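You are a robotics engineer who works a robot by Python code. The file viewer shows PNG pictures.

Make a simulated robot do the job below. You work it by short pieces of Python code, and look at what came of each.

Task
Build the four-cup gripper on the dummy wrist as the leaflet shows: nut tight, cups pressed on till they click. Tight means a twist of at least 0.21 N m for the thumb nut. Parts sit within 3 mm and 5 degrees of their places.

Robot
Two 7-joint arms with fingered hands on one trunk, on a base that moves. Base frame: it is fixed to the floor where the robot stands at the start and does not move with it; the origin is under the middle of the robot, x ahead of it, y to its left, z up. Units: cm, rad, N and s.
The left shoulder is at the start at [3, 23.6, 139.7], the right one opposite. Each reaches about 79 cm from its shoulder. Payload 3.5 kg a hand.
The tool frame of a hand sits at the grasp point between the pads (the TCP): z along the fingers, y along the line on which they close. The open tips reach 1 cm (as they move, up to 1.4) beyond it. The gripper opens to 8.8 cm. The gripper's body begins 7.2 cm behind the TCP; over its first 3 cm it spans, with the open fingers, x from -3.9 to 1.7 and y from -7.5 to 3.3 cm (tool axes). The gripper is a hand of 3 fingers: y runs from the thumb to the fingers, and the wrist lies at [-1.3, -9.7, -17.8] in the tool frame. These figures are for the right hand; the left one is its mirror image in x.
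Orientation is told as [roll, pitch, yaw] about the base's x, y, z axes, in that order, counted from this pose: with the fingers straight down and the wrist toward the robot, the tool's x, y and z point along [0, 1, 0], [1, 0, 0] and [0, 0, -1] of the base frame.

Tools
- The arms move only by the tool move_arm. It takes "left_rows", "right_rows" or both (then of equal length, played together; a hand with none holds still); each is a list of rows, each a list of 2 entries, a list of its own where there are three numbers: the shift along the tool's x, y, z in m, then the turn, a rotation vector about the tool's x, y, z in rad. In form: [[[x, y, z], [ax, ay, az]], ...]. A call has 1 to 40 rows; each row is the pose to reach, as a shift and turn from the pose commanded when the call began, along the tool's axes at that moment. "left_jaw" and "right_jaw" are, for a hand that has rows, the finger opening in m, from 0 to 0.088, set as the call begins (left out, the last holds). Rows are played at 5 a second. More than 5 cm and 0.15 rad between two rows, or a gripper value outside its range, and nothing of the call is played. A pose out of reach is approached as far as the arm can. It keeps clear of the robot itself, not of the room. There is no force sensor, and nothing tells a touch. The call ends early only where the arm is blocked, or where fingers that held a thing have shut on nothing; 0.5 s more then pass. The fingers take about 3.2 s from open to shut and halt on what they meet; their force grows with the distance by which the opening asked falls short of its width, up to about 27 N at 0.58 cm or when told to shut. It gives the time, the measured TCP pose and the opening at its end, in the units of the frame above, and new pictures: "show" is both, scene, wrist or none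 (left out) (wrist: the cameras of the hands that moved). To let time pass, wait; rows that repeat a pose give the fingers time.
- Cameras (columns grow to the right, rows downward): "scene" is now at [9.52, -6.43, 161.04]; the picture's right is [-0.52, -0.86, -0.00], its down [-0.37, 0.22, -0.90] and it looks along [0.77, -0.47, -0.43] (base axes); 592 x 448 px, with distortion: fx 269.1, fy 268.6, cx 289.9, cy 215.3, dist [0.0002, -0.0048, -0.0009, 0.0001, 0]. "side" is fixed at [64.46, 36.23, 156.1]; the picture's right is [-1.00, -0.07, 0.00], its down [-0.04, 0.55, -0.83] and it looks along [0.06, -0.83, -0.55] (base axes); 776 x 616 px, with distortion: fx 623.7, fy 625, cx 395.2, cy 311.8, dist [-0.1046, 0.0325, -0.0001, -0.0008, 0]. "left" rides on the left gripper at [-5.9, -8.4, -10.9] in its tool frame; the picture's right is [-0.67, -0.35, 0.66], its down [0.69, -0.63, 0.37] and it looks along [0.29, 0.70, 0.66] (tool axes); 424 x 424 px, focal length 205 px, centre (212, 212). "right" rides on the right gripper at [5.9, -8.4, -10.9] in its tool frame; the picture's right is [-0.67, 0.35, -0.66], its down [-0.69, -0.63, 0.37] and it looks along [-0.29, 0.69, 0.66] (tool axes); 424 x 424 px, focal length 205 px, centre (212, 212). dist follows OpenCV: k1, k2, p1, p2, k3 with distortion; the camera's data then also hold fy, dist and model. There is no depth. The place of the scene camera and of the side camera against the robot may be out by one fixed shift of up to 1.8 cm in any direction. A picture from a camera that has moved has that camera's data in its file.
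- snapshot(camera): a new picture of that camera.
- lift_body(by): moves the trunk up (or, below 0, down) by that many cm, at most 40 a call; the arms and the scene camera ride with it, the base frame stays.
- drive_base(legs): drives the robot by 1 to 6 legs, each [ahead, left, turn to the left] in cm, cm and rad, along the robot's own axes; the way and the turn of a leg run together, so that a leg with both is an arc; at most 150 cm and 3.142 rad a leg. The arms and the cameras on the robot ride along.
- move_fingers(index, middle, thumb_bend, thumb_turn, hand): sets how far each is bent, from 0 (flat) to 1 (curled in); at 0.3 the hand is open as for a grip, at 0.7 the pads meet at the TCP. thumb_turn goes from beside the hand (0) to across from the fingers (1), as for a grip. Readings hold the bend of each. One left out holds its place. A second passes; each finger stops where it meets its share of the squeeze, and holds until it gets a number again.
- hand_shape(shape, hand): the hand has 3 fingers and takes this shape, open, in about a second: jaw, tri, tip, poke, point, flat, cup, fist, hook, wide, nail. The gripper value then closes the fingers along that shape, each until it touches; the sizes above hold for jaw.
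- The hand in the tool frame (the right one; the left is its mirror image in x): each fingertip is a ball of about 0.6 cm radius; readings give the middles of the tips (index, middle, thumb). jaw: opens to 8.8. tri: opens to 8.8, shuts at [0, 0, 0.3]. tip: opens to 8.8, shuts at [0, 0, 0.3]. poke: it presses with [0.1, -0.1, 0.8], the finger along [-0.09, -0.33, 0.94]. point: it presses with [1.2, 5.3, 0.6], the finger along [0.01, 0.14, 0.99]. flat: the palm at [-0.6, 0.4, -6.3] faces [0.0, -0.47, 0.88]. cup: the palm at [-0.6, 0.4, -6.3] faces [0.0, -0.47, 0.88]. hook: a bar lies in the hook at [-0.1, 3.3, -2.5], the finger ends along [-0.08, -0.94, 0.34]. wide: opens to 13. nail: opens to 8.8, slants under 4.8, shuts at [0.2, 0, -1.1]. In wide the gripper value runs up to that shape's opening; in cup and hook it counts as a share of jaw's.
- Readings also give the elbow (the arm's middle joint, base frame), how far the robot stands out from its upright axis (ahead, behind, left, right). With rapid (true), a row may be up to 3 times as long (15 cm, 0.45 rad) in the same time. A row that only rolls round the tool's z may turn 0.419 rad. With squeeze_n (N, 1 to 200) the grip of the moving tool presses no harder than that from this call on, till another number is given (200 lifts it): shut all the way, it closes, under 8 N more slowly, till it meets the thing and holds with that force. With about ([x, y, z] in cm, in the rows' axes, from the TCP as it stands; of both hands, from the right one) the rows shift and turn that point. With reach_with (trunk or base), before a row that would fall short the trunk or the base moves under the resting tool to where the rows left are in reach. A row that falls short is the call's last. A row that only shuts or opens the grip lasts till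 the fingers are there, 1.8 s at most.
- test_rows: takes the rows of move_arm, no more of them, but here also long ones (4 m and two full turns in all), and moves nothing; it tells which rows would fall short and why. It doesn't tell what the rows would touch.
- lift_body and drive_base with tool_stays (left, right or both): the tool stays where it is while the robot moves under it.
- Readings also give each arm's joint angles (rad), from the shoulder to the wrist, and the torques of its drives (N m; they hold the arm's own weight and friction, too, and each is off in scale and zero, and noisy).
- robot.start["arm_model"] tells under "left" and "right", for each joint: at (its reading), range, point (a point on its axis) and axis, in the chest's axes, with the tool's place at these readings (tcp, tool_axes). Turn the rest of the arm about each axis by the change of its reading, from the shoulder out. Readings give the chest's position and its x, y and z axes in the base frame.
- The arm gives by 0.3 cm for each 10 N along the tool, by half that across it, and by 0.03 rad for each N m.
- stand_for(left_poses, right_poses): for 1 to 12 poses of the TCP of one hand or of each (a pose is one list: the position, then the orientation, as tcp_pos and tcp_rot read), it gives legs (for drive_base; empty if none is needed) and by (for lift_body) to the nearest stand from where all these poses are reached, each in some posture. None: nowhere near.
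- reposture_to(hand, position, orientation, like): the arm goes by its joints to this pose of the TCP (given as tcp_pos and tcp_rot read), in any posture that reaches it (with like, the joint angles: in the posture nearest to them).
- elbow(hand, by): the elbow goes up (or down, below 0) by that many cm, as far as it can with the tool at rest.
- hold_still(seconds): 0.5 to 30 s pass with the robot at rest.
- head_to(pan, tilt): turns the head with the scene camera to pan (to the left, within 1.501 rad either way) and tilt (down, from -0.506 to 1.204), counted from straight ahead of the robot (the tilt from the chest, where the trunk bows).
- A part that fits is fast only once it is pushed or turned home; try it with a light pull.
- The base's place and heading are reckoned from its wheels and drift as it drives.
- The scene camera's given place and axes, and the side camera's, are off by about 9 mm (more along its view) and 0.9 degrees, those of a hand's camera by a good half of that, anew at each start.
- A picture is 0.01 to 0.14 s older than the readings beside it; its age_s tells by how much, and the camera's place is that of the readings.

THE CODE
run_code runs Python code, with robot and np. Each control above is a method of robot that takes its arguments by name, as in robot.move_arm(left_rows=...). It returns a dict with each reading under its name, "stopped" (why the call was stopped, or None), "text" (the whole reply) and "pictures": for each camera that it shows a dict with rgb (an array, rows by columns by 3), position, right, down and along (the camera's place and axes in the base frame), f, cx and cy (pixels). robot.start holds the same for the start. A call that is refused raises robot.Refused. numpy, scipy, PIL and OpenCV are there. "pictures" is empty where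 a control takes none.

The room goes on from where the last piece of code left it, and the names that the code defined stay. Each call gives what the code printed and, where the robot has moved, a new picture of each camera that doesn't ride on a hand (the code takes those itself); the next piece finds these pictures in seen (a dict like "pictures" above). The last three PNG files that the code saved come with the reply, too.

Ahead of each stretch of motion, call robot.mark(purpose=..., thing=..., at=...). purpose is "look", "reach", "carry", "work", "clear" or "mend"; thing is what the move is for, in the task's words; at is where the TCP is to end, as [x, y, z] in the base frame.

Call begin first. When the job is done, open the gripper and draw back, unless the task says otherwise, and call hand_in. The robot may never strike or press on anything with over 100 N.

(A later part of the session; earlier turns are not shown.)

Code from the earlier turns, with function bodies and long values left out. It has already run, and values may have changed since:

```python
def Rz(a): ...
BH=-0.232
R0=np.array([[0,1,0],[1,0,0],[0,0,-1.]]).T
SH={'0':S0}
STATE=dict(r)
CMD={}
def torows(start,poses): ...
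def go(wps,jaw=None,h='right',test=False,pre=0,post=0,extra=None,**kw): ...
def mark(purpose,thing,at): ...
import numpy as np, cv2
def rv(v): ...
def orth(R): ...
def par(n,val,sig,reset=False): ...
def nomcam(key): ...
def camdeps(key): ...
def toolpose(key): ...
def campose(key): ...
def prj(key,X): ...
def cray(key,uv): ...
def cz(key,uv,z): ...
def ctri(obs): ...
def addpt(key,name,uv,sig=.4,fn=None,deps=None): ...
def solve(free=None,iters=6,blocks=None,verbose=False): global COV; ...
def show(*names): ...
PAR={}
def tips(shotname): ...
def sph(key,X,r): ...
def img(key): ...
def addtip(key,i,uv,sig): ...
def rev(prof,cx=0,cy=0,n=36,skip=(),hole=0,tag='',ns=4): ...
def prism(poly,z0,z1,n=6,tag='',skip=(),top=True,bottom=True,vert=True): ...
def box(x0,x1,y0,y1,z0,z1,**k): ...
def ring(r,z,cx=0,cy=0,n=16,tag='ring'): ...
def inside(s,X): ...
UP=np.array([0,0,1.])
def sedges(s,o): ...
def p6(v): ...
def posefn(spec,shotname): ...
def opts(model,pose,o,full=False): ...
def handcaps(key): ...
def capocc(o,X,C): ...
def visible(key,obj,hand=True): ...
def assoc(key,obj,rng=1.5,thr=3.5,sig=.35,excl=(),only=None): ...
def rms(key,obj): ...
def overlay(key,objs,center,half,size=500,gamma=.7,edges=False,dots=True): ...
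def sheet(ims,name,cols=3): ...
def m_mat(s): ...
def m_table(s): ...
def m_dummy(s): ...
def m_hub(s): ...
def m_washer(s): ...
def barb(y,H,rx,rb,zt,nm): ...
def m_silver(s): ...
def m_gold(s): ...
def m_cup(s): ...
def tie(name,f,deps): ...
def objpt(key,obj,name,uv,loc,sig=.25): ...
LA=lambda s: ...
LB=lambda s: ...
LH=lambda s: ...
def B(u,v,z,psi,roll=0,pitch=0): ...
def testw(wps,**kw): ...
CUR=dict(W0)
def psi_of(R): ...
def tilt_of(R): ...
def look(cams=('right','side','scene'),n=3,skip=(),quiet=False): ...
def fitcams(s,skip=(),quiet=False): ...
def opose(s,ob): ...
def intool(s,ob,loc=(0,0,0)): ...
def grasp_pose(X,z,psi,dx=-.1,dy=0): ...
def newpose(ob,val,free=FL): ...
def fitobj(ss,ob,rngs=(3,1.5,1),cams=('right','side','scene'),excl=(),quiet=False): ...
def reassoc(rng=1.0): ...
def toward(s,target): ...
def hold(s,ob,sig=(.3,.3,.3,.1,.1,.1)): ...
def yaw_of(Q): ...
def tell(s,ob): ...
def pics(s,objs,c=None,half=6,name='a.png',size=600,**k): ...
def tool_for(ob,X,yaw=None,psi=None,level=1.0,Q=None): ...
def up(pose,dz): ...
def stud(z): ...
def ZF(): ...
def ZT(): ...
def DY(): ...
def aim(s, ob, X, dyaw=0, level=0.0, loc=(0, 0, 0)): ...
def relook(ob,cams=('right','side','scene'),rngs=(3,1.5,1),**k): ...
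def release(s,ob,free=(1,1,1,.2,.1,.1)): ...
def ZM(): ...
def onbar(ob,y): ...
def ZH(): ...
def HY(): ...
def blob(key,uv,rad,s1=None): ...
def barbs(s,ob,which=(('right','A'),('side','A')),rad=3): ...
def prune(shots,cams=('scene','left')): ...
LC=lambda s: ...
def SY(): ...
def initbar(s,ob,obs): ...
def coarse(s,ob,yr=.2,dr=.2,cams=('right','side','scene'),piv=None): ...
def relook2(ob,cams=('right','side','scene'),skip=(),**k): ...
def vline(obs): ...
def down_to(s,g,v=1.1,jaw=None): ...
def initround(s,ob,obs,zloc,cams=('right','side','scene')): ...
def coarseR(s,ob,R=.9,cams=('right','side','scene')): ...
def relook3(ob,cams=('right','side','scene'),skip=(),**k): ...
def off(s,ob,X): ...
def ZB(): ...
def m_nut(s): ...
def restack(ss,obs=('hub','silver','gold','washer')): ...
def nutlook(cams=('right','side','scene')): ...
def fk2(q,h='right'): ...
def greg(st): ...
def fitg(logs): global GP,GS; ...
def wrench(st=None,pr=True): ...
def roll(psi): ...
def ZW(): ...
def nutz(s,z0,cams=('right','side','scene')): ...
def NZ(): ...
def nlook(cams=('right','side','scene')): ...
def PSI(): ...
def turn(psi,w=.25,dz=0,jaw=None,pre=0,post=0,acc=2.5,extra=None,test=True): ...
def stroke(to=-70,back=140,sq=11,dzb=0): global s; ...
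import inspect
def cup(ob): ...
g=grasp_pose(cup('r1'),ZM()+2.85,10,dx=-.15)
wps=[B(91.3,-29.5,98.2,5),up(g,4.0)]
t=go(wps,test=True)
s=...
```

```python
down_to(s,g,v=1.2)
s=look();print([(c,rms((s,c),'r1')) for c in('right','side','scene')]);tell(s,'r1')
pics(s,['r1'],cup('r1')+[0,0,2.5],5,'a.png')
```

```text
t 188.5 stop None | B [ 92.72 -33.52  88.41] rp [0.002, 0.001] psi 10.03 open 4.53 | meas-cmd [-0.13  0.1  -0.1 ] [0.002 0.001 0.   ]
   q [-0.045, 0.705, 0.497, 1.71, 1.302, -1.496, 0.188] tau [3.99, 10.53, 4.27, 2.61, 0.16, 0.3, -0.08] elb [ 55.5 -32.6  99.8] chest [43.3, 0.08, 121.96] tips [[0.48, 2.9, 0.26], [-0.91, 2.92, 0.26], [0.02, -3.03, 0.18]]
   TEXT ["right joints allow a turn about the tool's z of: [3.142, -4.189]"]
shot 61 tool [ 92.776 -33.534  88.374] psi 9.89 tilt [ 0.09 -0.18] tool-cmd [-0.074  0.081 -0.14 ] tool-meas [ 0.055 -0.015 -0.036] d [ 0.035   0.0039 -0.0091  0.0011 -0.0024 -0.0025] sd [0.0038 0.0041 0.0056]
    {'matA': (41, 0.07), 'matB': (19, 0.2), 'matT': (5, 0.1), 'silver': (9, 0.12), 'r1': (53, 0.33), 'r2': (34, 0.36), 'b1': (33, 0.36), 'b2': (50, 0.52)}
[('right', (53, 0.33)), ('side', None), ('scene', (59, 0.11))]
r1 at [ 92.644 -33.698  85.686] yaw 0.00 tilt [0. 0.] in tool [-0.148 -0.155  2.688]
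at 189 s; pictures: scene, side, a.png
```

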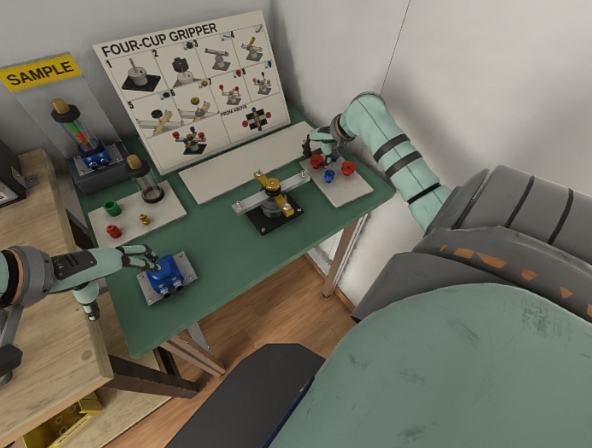

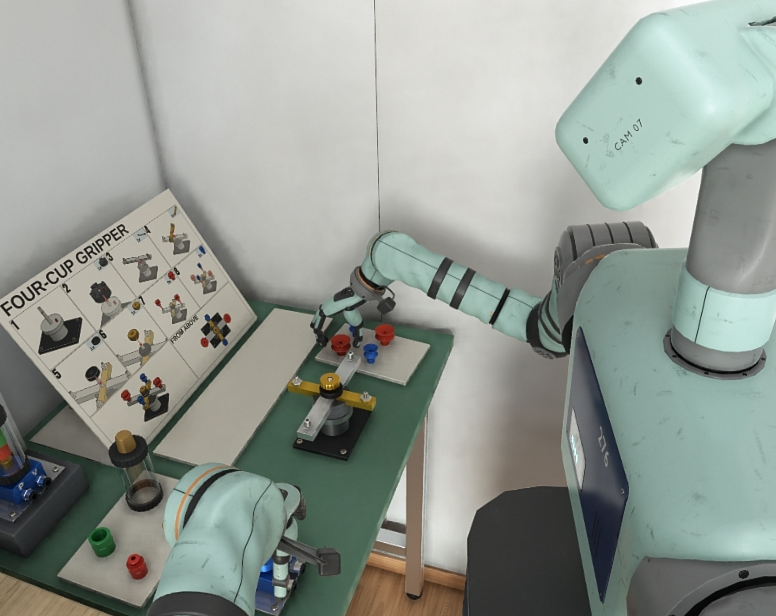

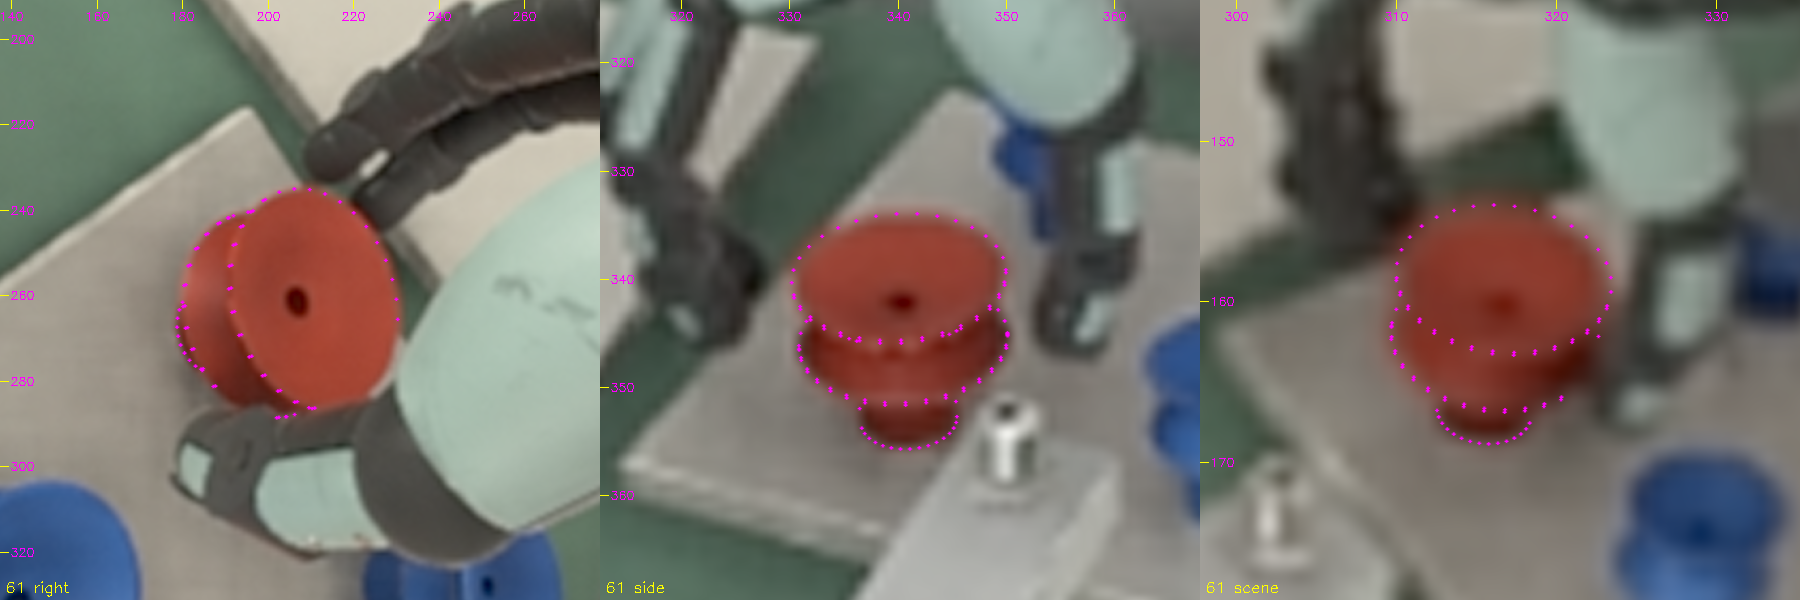

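```python
go([],jaw=0,pre=1,extra=dict(squeeze_n=10));wrench()
s=relook3('r1',skip=('r1',))
pics(s,['r1'],cup('r1')+[0,0,2.5],5,'a.png')
```

```text
t 190.0 stop None | B [ 92.73 -33.53  88.42] rp [0.002, 0.001] psi 10.03 open 2.98 | meas-cmd [-0.12  0.09 -0.09] [0.002 0.001 0.   ]
   q [-0.045, 0.705, 0.497, 1.712, 1.302, -1.496, 0.19] tau [3.78, 9.84, 4.19, 2.66, 0.18, 0.34, -0.08] elb [ 55.5 -32.6  99.8] chest [43.31, 0.07, 121.96] tips [[0.44, 1.99, 0.26], [-0.91, 2.07, 0.28], [0.02, -2.21, 0.08]]
   TEXT ["right joints allow a turn about the tool's z of: [3.142, -4.189]"]
   hand exerts F [0.4 0.  0.2] M [-0.01  0.    0.01] sd [0.99 0.47 0.73 0.07 0.08 0.07] res [ 0.48 -0.07  0.09  0.1   0.    0.04 -0.  ]
shot 62 tool [ 92.787 -33.539  88.392] psi 9.90 tilt [ 0.11 -0.15] tool-cmd [-0.062  0.076 -0.123] tool-meas [ 0.054 -0.013 -0.028] d [ 0.034   0.0092 -0.0029  0.0009 -0.0022 -0.0024] sd [0.0039 0.0044 0.0057]
    {'matA': (39, 0.07), 'matB': (18, 0.16), 'silver': (9, 0.15), 'r2': (33, 0.26), 'b1': (38, 0.37), 'b2': (53, 0.56)}
h_r1_263 [-0.1538 -0.1221 -2.5855 -0.1728  0.0019  0.0468] +- [0.024 0.022 0.027 0.    0.008 0.007]
    [('62', 'right', (41, 0.27)), ('62', 'side', (54, 0.16)), ('62', 'scene', (56, 0.1))]
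r1 at [ 92.652 -33.679  85.806] yaw -0.00 tilt [2.77 0.2 ] in tool [-0.122 -0.154  2.586]
at 190 s; pictures: scene, side, a.png
```

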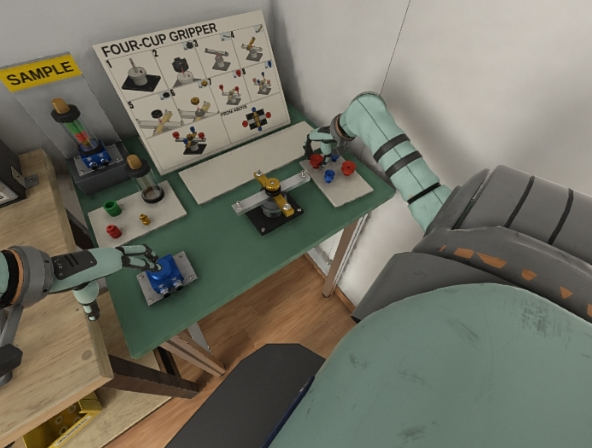

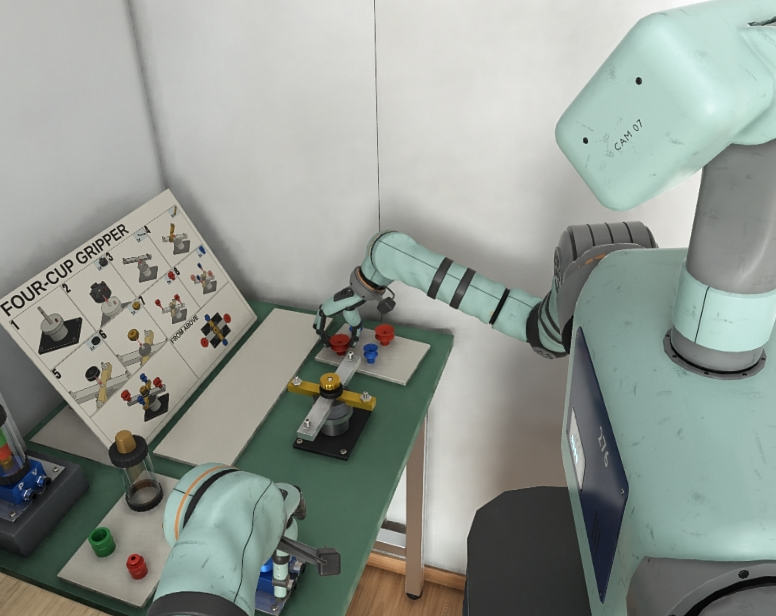

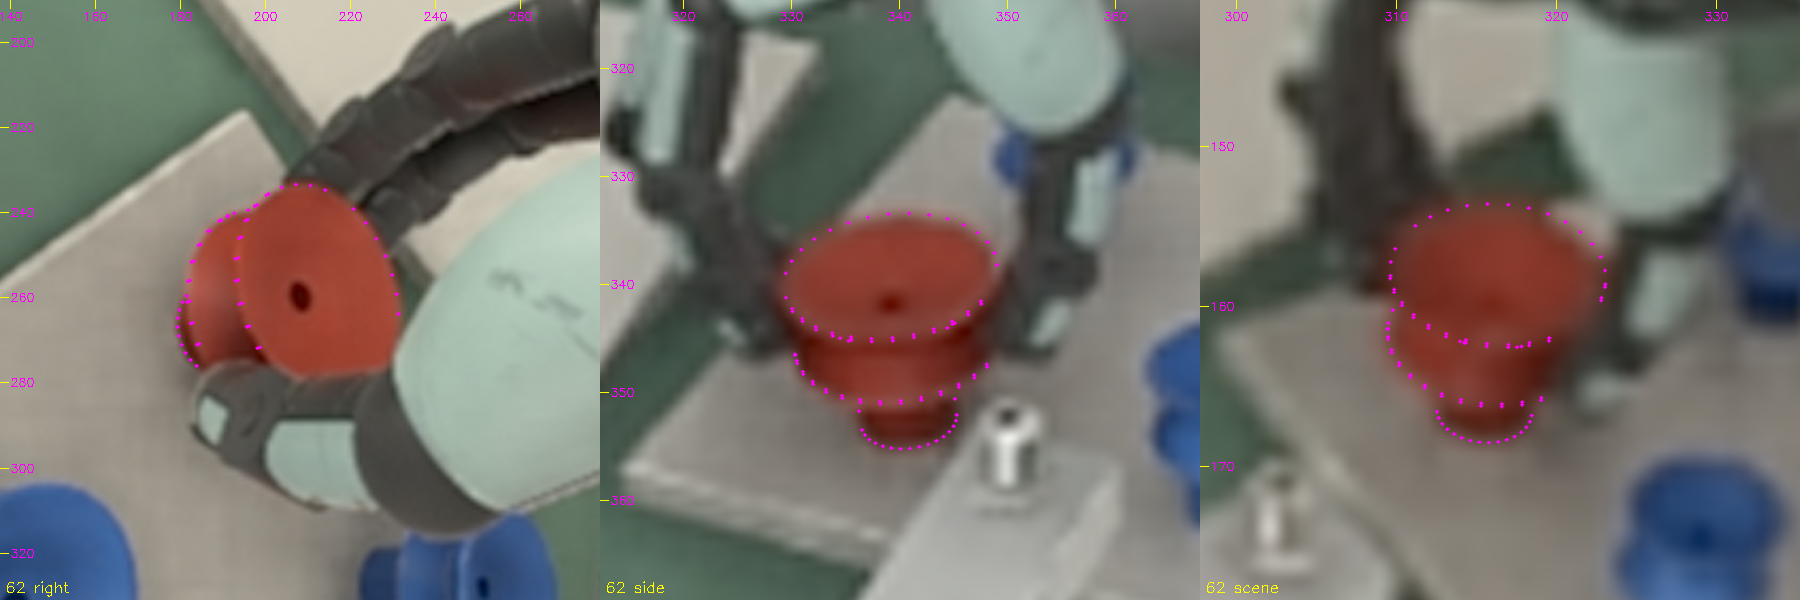

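```python
def tip(ob,w):
    q,Q=opose(s,ob);return q+Q@{'A':LA,'B':LB}[w](PAR['s_'+ob])
X=tip('silver','A');print(X,PAR['s_silver'],PAR['s_gold'])
T=tool_for('r1',X+[0,0,.65],psi=35,level=1.0)
wps=[up(CMD['right'],4.5),tool_for('r1',[92.3,-29.5,96.8],psi=16),tool_for('r1',[88.2,-11.5,97.2],psi=33),tool_for('r1',X+[0,0,2.2],psi=35),T]
t=go(wps,test=True)
if 'every row' in t:
    mark('carry','red cup',T[0]+[0,0,-1.8])
    go(wps);wrench()
    s=relook3('r1',cams=('right','side','scene','left'));print(cup('r1')-X)
    pics(s,['r1','silver'],X+[0,0,1],4,'a.png',700)
```

```text
[87.202  -7.7488 94.1324] [1.2079 9.4999 1.1636 0.9254 0.5615 0.4354 8.1949 2.6042] [0.904  6.9873 1.1613 1.2403 0.6    0.4342 5.7022 2.6584]
12 rows: every row is in reach
right fingertips at the last pose, as now bent (base frame): [[84.8, -26.2, 97.0], [85.3, -27.5, 97.0], [81.1, -28.2, 96.9]]
t 193.0 stop None | B [87.15 -7.65 97.21] rp [-0.005, -0.05] psi 34.95 open 2.93 | meas-cmd [-0.   -0.02 -0.16] [-0.002 -0.004 -0.001]
   q [0.124, 0.77, 0.037, 2.335, 1.368, -1.773, 0.747] tau [4.78, 6.07, 4.17, 1.6, 0.06, 0.26, -0.09] elb [ 60.9 -31.7 100.2] chest [43.39, 0.05, 122.0] tips [[0.44, 1.99, 0.26], [-0.96, 2.01, 0.28], [0.02, -2.21, 0.08]]
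   TEXT ["right joints allow a turn about the tool's z of: [1.571, -4.887]"]
   hand exerts F [ 0.2  0.1 -0.2] M [0.02 0.01 0.03] sd [0.85 0.75 0.78 0.08 0.08 0.07] res [-0.18 -0.3   0.13 -0.09  0.03  0.02 -0.02]
shot 63 tool [87.181 -7.603 97.217] psi 35.07 tilt [-2.5  -1.38] tool-cmd [ 0.025  0.023 -0.155] tool-meas [0.028 0.043 0.007] d [-0.0924 -0.0136 -0.0476 -0.0012 -0.0003  0.0008] sd [0.008  0.0088 0.0119]
    {'matA': (23, 0.1), 'matC': (40, 0.29), 'dummy': (40, 0.39), 'hub': (32, 0.27), 'washer': (36, 0.12), 'silver': (22, 0.12), 'gold': (21, 0.19), 'nut': (80, 0.41)}
h_r1_267 [-0.2099 -0.0926 -2.5718 -0.1728  0.011   0.0617] +- [0.018 0.018 0.016 0.    0.007 0.006]
    [('63', 'right', (35, 0.28)), ('63', 'side', (60, 0.2)), ('63', 'scene', (53, 0.26)), ('63', 'left', (50, 0.23))]
r1 at [87.175 -7.737 94.639] yaw 25.17 tilt [0.76 0.13] in tool [-0.093 -0.21   2.572]
[-0.0273  0.0114  0.5064]
at 193 s; pictures: scene, side, a.png
```

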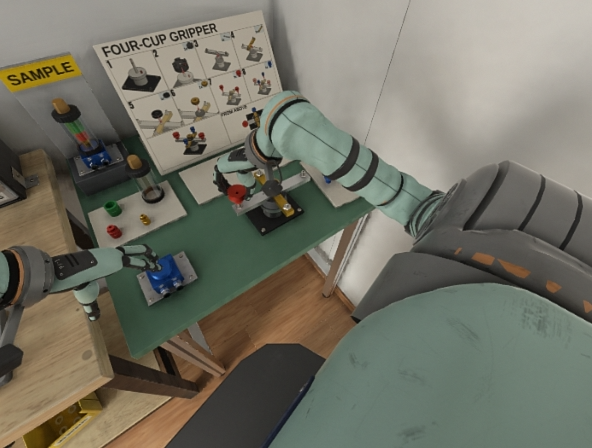

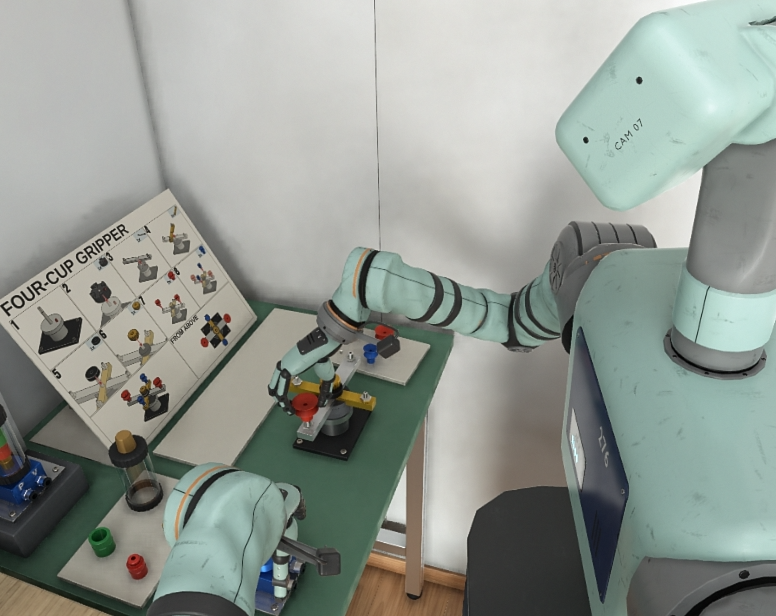

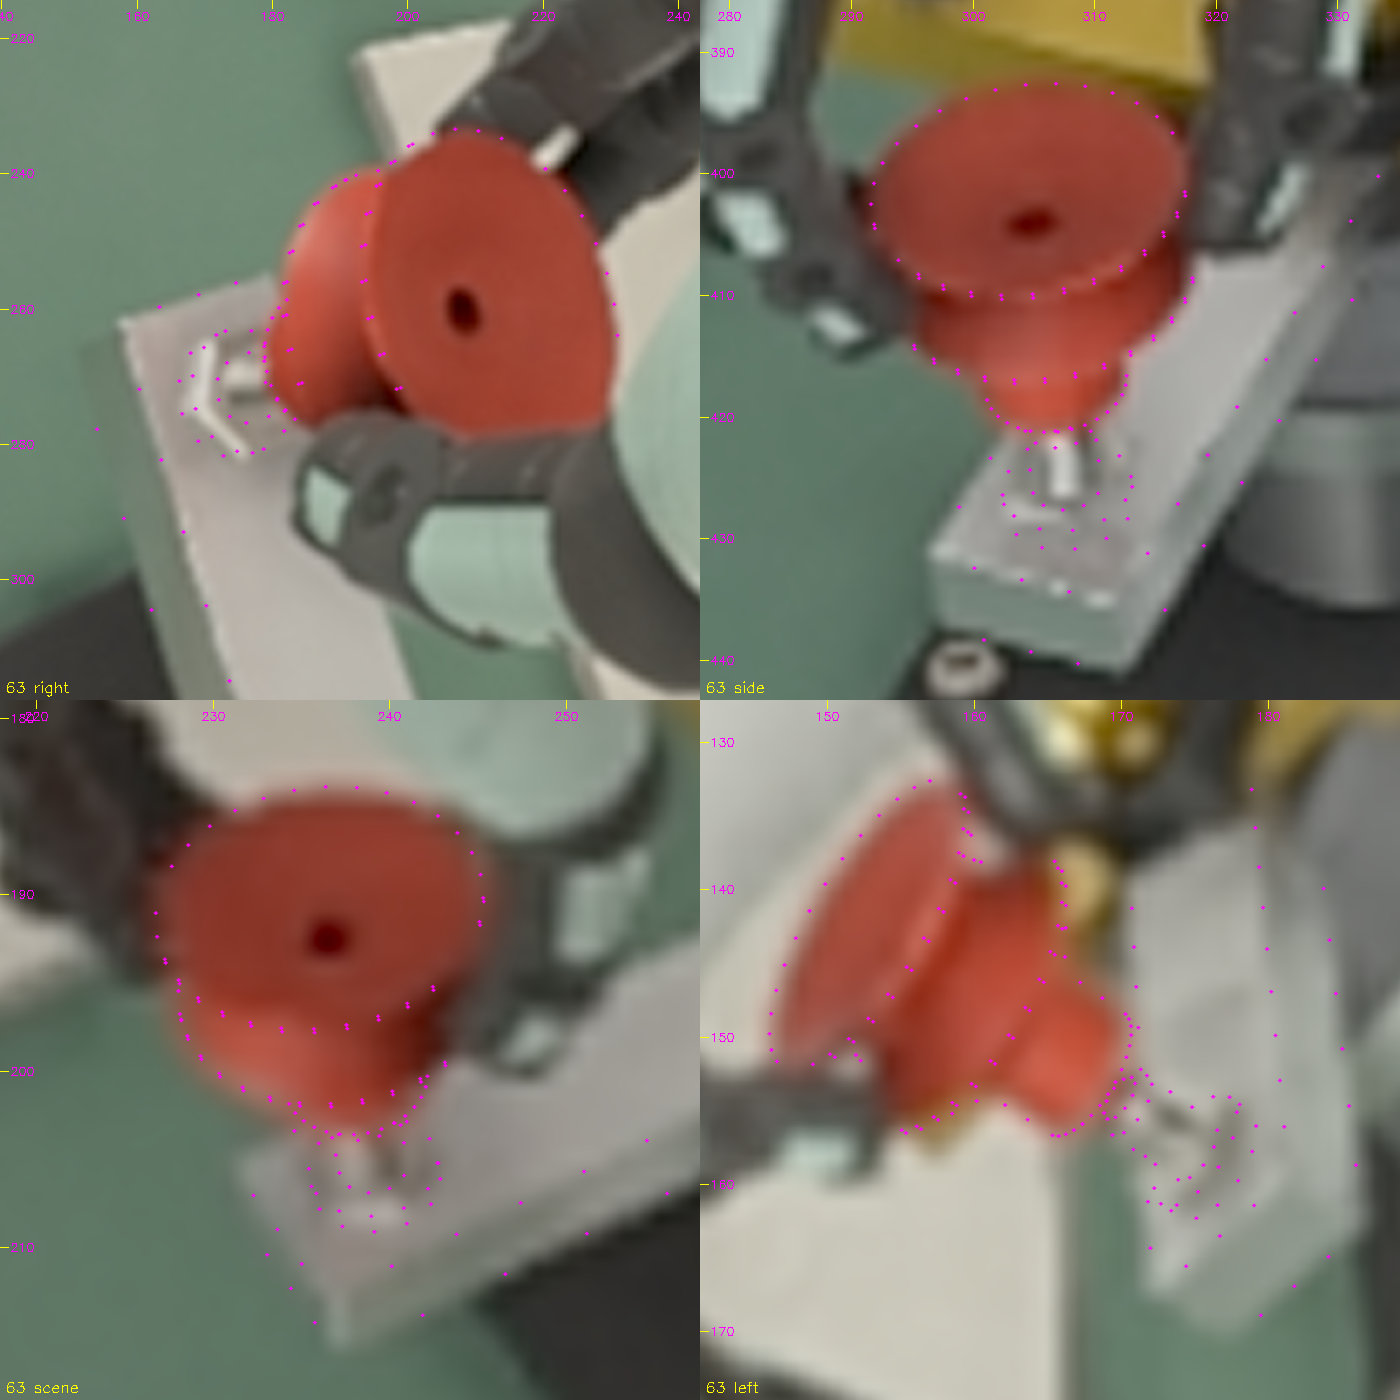

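```python
T=aim(s,'r1',[X[0],X[1],93.0],level=.7)
T1=aim(s,'r1',[X[0],X[1],94.3],level=.7)
mark('work','red cup',T[0])
go([T1,T],v=.35,blend=.1);wrench()
s=relook3('r1',cams=('right','side','scene','left'),skip=('r1',));print(cup('r1')-X)
pics(s,['r1'],X+[0,0,0],4,'a.png',700)
```

```text
t 194.6 stop None | B [87.22 -7.57 95.85] rp [-0.007, -0.052] psi 34.84 open 2.99 | meas-cmd [0.06 0.07 0.12] [-0.002  0.003 -0.003]
   q [0.096, 0.738, 0.023, 2.318, 1.312, -1.733, 0.698] tau [3.97, 5.47, 2.2, 1.21, 0.34, -0.01, -0.08] elb [ 60.1 -31.1  99.7] chest [43.34, 0.06, 122.01] tips [[0.56, 1.86, 0.22], [-0.87, 2.0, 0.28], [0.02, -2.21, 0.08]]
   TEXT ["right joints allow a turn about the tool's z of: [1.571, -4.887]"]
   hand exerts F [-0.5  1.3 -4.6] M [-0.03  0.    0.01] sd [0.85 0.73 0.77 0.08 0.08 0.07] res [-0.78 -0.63 -1.7  -0.72  0.29 -0.26 -0.01]
shot 64 tool [87.158 -7.564 95.782] psi 35.00 tilt [-2.57 -1.36] tool-cmd [0.001 0.078 0.049] tool-meas [-0.059  0.006 -0.068] d [ 0.0376  0.0529  0.0349 -0.0009 -0.0024  0.0022] sd [0.0077 0.0077 0.0099]
    {'matA': (18, 0.11), 'matC': (44, 0.25), 'dummy': (47, 0.35), 'hub': (40, 0.35), 'washer': (35, 0.1), 'silver': (19, 0.18), 'gold': (20, 0.23), 'nut': (84, 0.49)}
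h_r1_271 [-0.1983 -0.1539 -2.5228 -0.1728 -0.0072  0.0573] +- [0.017 0.018 0.016 0.    0.006 0.006]
    [('64', 'right', (39, 0.21)), ('64', 'side', (54, 0.13)), ('64', 'scene', (49, 0.21)), ('64', 'left', (49, 0.32))]
r1 at [87.198 -7.743 93.253] yaw 25.07 tilt [-0.12  0.86] in tool [-0.154 -0.198  2.523]
[-0.0042  0.0054 -0.8792]
at 195 s; pictures: scene, side, a.png
```

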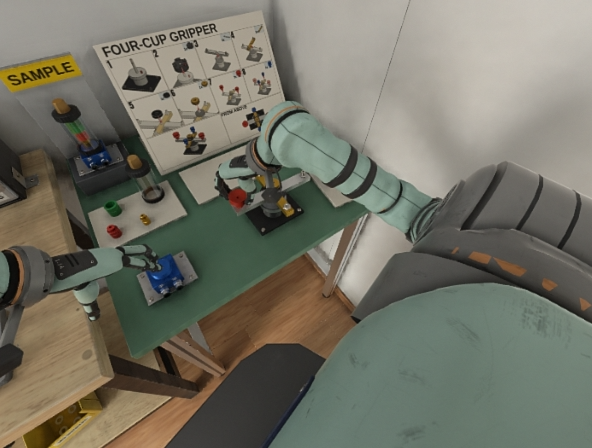

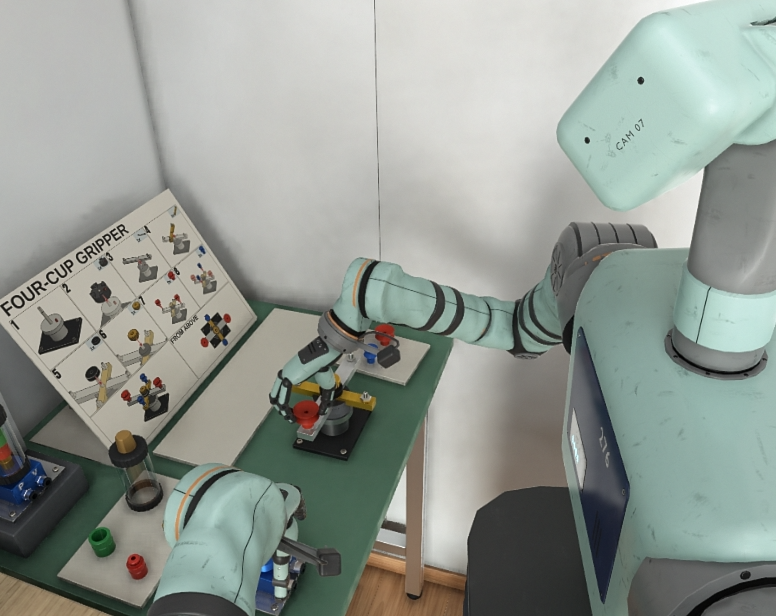

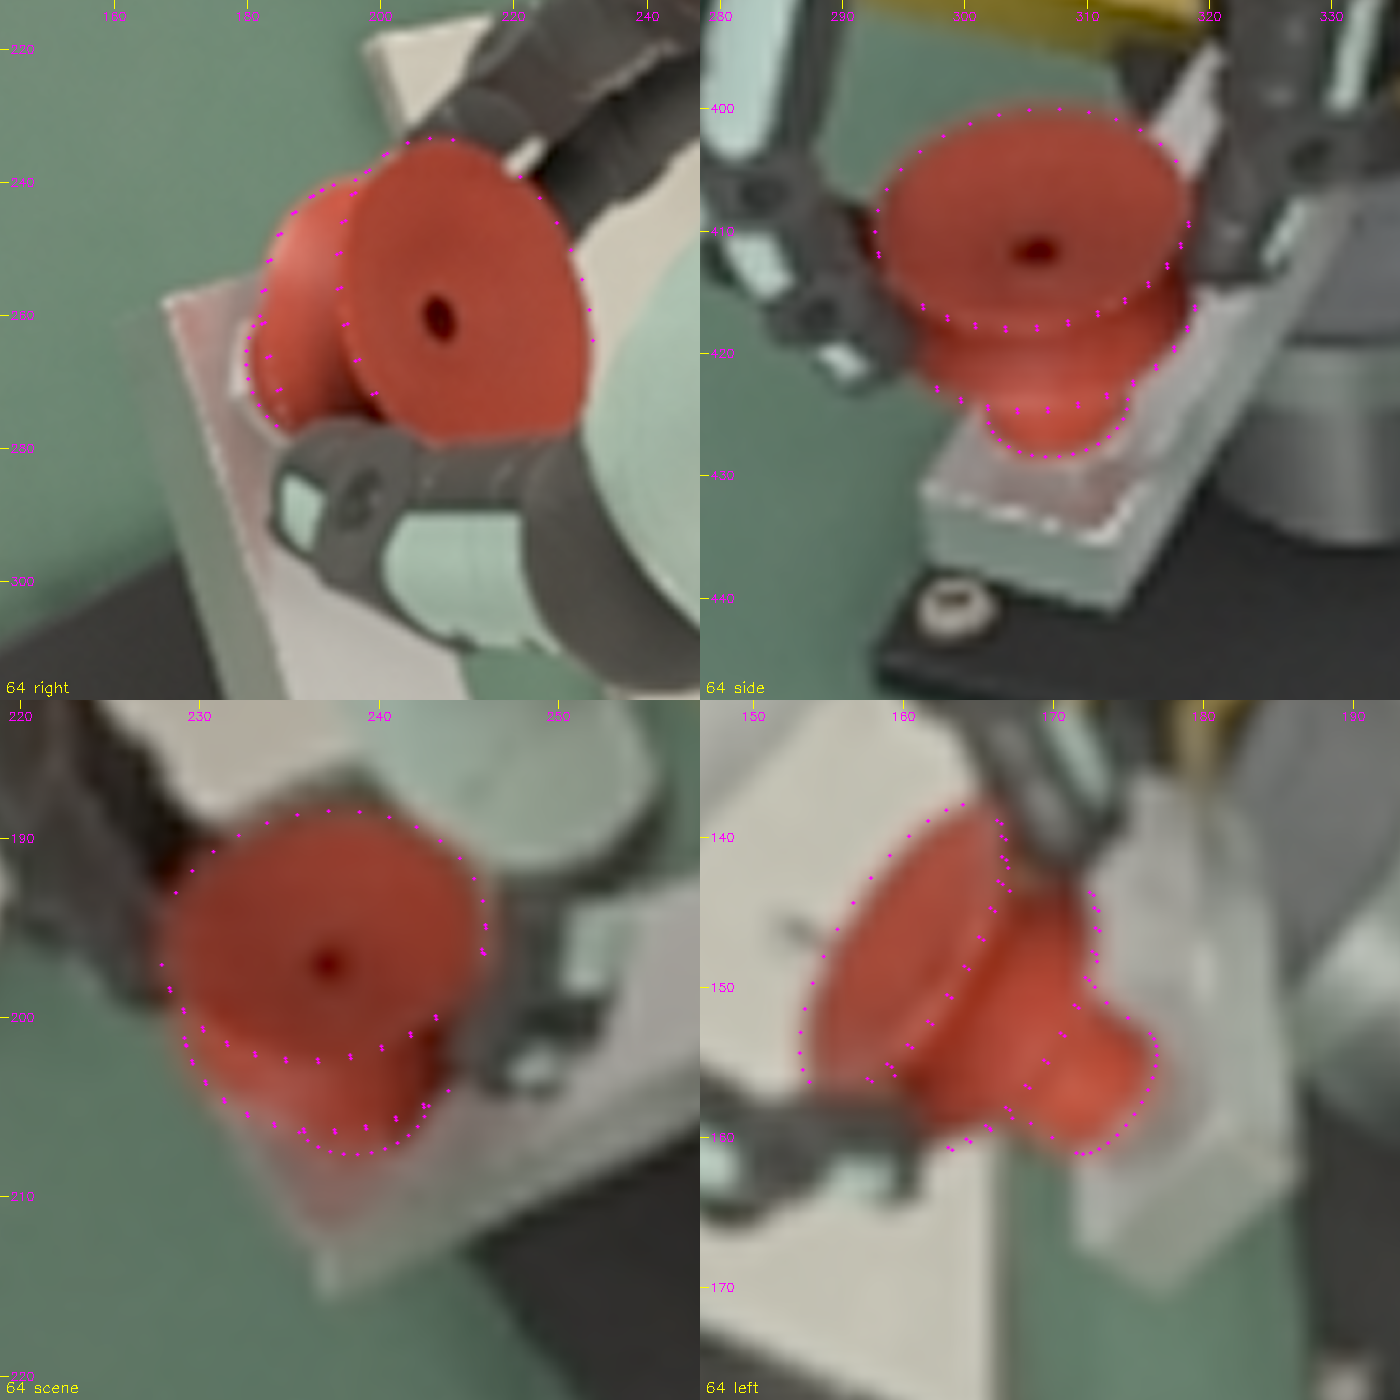

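```python
def dz(d,n=3,**k): 
    r=go([up(CMD['right'],d)],nrows=n,**k);return wrench()
ALL=('right','side','scene','left')
dz(-.6,3,jaw=0,extra=dict(squeeze_n=14))
s=relook3('r1',cams=ALL,skip=('r1',));print(cup('r1')-X)
pics(s,['r1'],X+[0,0,0],4,'a.png',700)
```

```text
t 195.6 stop None | B [87.05 -7.58 95.6 ] rp [-0.011, -0.057] psi 34.78 open 3.02 | meas-cmd [-0.1   0.06  0.47] [-0.004 -0.003 -0.004]
   q [0.089, 0.731, 0.019, 2.316, 1.293, -1.721, 0.686] tau [0.03, 4.26, -0.32, -0.77, 0.52, -0.37, -0.09] elb [ 59.5 -30.9  99.1] chest [43.26, 0.06, 121.94] tips [[0.56, 1.86, 0.22], [-1.01, 1.96, 0.3], [-0.14, -2.24, 0.19]]
   TEXT ["right joints allow a turn about the tool's z of: [1.571, -4.887]"]
   hand exerts F [  0.3   3.2 -14.7] M [-0.01 -0.02 -0.03] sd [0.86 0.73 0.76 0.08 0.08 0.07] res [-4.68 -1.77 -4.15 -2.82  0.47 -0.63 -0.02]
shot 65 tool [87.118 -7.514 95.569] psi 34.90 tilt [-2.88 -1.44] tool-cmd [-0.04   0.127  0.435] tool-meas [ 0.064  0.063 -0.031] d [ 0.039  -0.0758 -0.1154 -0.0007  0.0022  0.0018] sd [0.0081 0.0076 0.0098]
    {'matA': (15, 0.12), 'matC': (39, 0.28), 'dummy': (50, 0.47), 'hub': (35, 0.29), 'washer': (33, 0.12), 'silver': (19, 0.1), 'gold': (20, 0.23), 'nut': (83, 0.37)}
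h_r1_275 [-0.192  -0.2197 -2.3366 -0.1728 -0.0046  0.0609] +- [0.017 0.018 0.015 0.    0.006 0.006]
    [('65', 'right', (40, 0.29)), ('65', 'side', (59, 0.16)), ('65', 'scene', (52, 0.22)), ('65', 'left', (54, 0.32))]
r1 at [87.204 -7.746 93.227] yaw 24.97 tilt [-0.17  0.77] in tool [-0.22  -0.192  2.337]
[ 0.0023  0.0031 -0.9057]
at 196 s; pictures: scene, side, a.png
```

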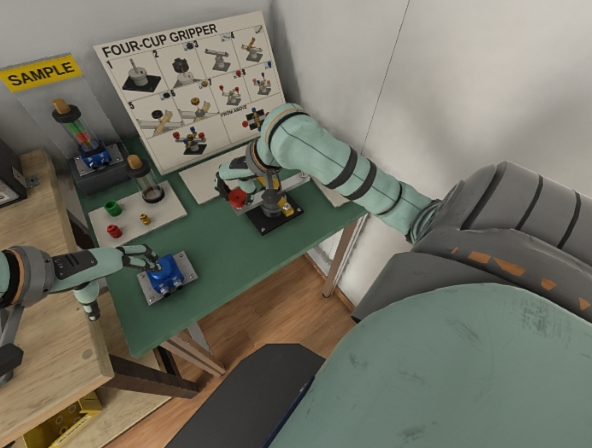

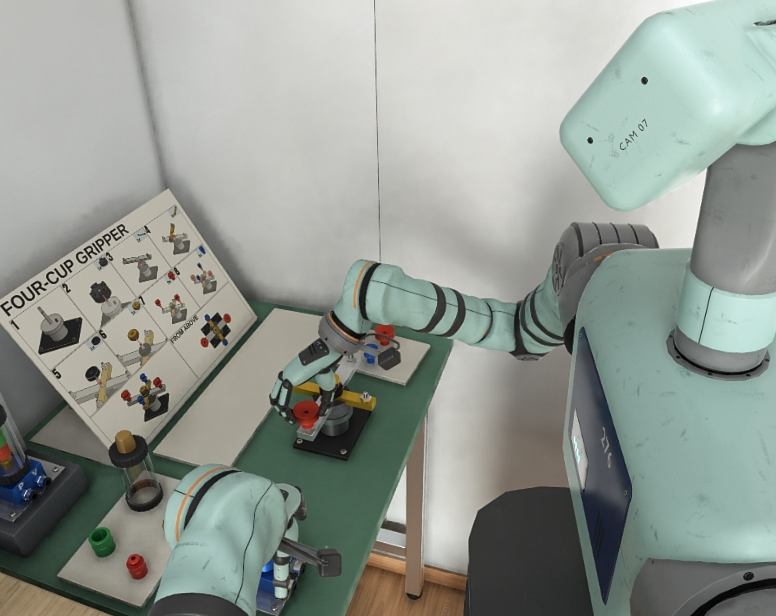

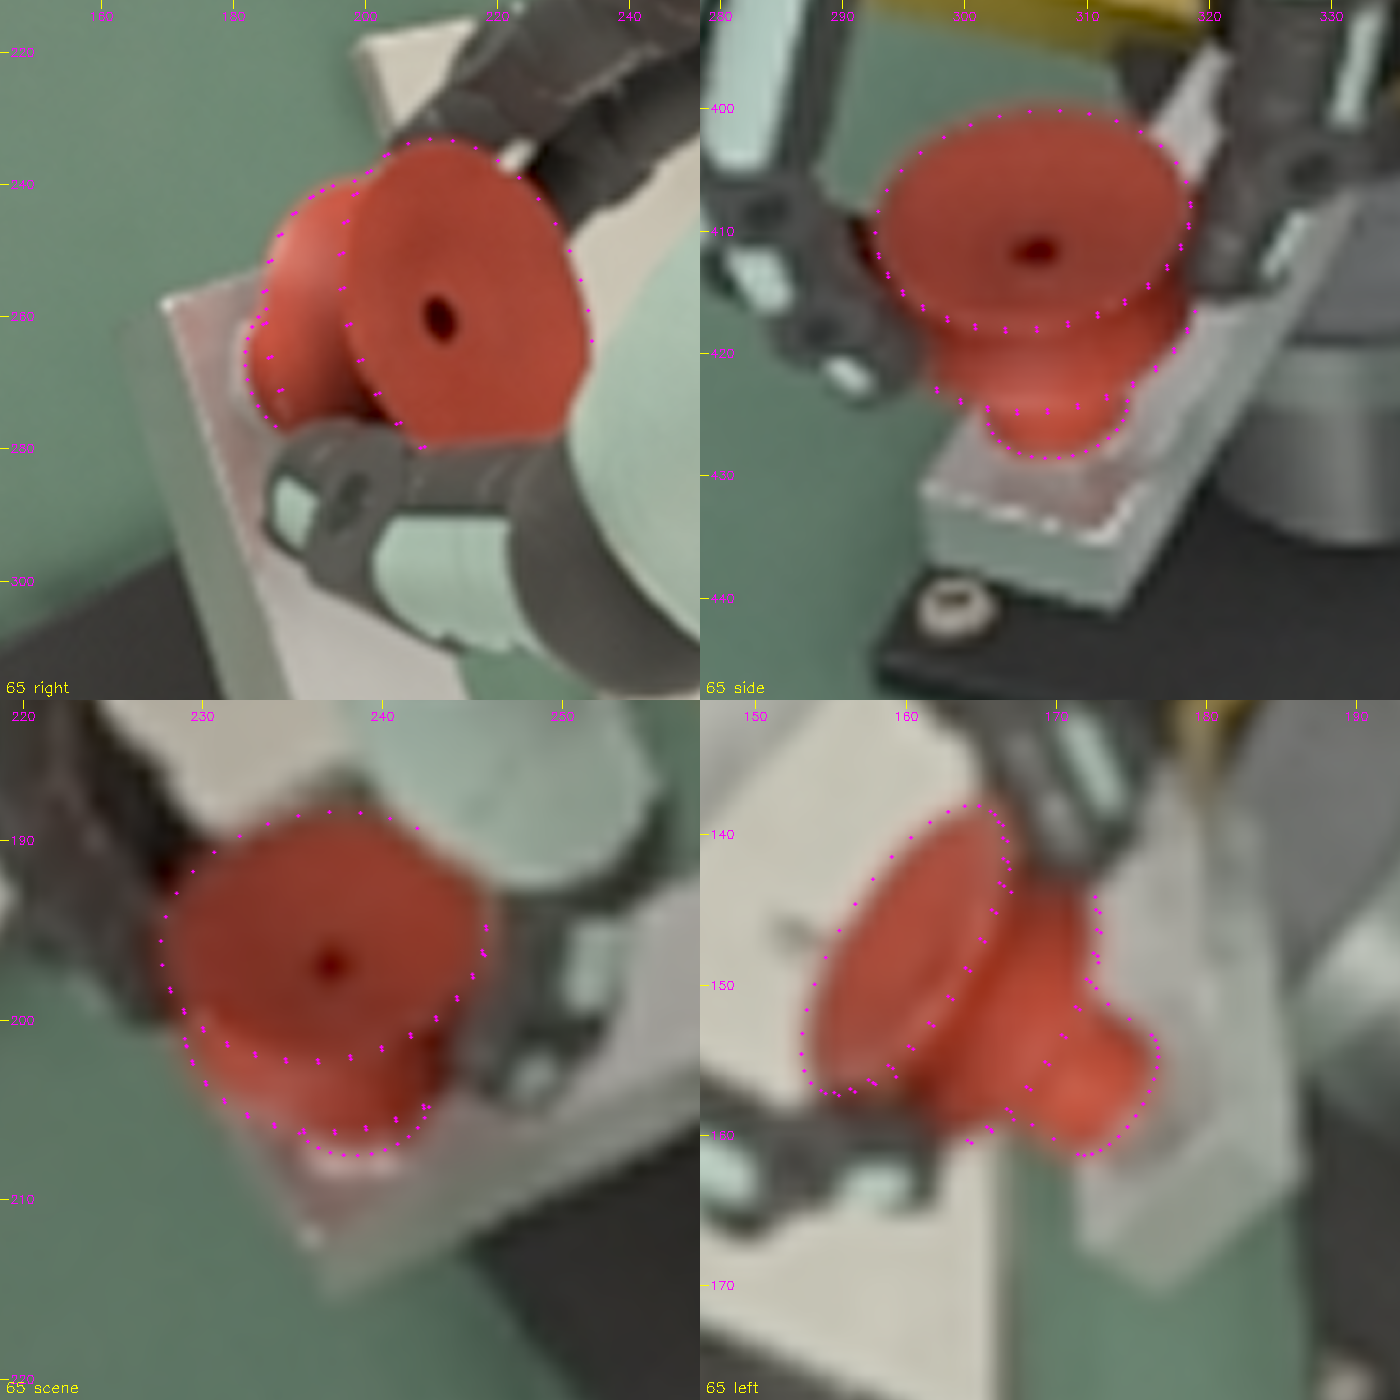

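```python
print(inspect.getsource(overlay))
def rectv(key,C,hw=1.6,z0=92.2,z1=95.2,px=160):
    # picture warped onto the vertical plane through C that faces the camera
    a=prj(key,np.array([C[0],C[1],93.]))[0]
    cam=campos(key) if 'campos' in globals() else None
    return cam
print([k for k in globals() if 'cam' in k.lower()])
```

```text
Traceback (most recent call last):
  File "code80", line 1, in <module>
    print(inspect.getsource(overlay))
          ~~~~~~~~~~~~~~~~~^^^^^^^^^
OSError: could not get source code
at 196 s; pictures: none, as the robot has not moved
```

```python
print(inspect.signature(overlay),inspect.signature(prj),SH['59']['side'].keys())
import cv2
from PIL import Image,ImageDraw
def viewdir(key,C):
    C=np.asarray(C,float);J=np.array([(prj(key,C+e*.1)[0]-prj(key,C-e*.1)[0]) for e in np.eye(3)]).T
    d=np.cross(J[0],J[1]);d/=np.linalg.norm(d);return d if d[2]>0 else -d
def rectv(key,C,hw=2.0,z0=91.2,z1=95.2,px=110,rings=()):
    d=viewdir(key,C);h=np.cross(UP,d);h/=np.linalg.norm(h)
    W=int(2*hw*px);H=int((z1-z0)*px);xs=(np.arange(W)+.5)/px-hw;zs=z1-(np.arange(H)+.5)/px
    P=np.array([C[0],C[1],0])+xs[None,:,None]*h+zs[:,None,None]*UP
    uv=prj(key,P.reshape(-1,3)).reshape(H,W,2).astype(np.float32)
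    im=cv2.remap(np.asarray(SH[key[0]][key[1]]['rgb'],np.float32),uv[...,0],uv[...,1],cv2.INTER_LANCZOS4)
    lo,hi=np.percentile(im,1),np.percentile(im,99.7)
    im=Image.fromarray(np.clip((im-lo)/(hi-lo)*255,0,255).astype(np.uint8));D=ImageDraw.Draw(im)
    te=d[2]/np.hypot(d[0],d[1])
    for r_,z_,col in rings:
        for a in np.linspace(0,2*np.pi,24,endpoint=False):
            x=(r_*np.cos(a)+hw)*px;y=(z1-z_-r_*np.sin(a)*te)*px;D.ellipse([x-1,y-1,x+1,y+1],fill=col)
    D.text((3,3),'%s %s el %.0f'%(key[0],key[1],np.degrees(np.arctan(te))),fill='yellow');return im
rg=[(.8,92.69,'cyan'),(.8,93.2,'magenta')]
L=[rectv(('59','left'),tip('gold','B'),rings=rg),rectv(('59','left'),tip('gold','A'),rings=rg),rectv(('59','left'),tip('silver','A'),rings=rg),rectv(('59','right'),tip('gold','B'),rings=rg),
   rectv(('58','right'),tip('gold','B'),rings=rg),rectv(('60','side'),tip('silver','B'),rings=rg),rectv(('60','side'),tip('silver','A'),rings=rg),rectv(('60','side'),tip('gold','A'),rings=rg),
   rectv(('63','right'),tip('silver','A'),rings=rg),rectv(('65','right'),tip('silver','A'),rings=rg),rectv(('65','left'),tip('silver','A'),rings=rg),rectv(('65','side'),tip('silver','A'),rings=rg)]
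sheet(L,'a.png',4)
```

```text
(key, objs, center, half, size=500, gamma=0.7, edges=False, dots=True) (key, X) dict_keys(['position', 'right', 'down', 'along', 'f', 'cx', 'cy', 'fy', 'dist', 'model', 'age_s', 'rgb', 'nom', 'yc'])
at 196 s; pictures: a.png
```

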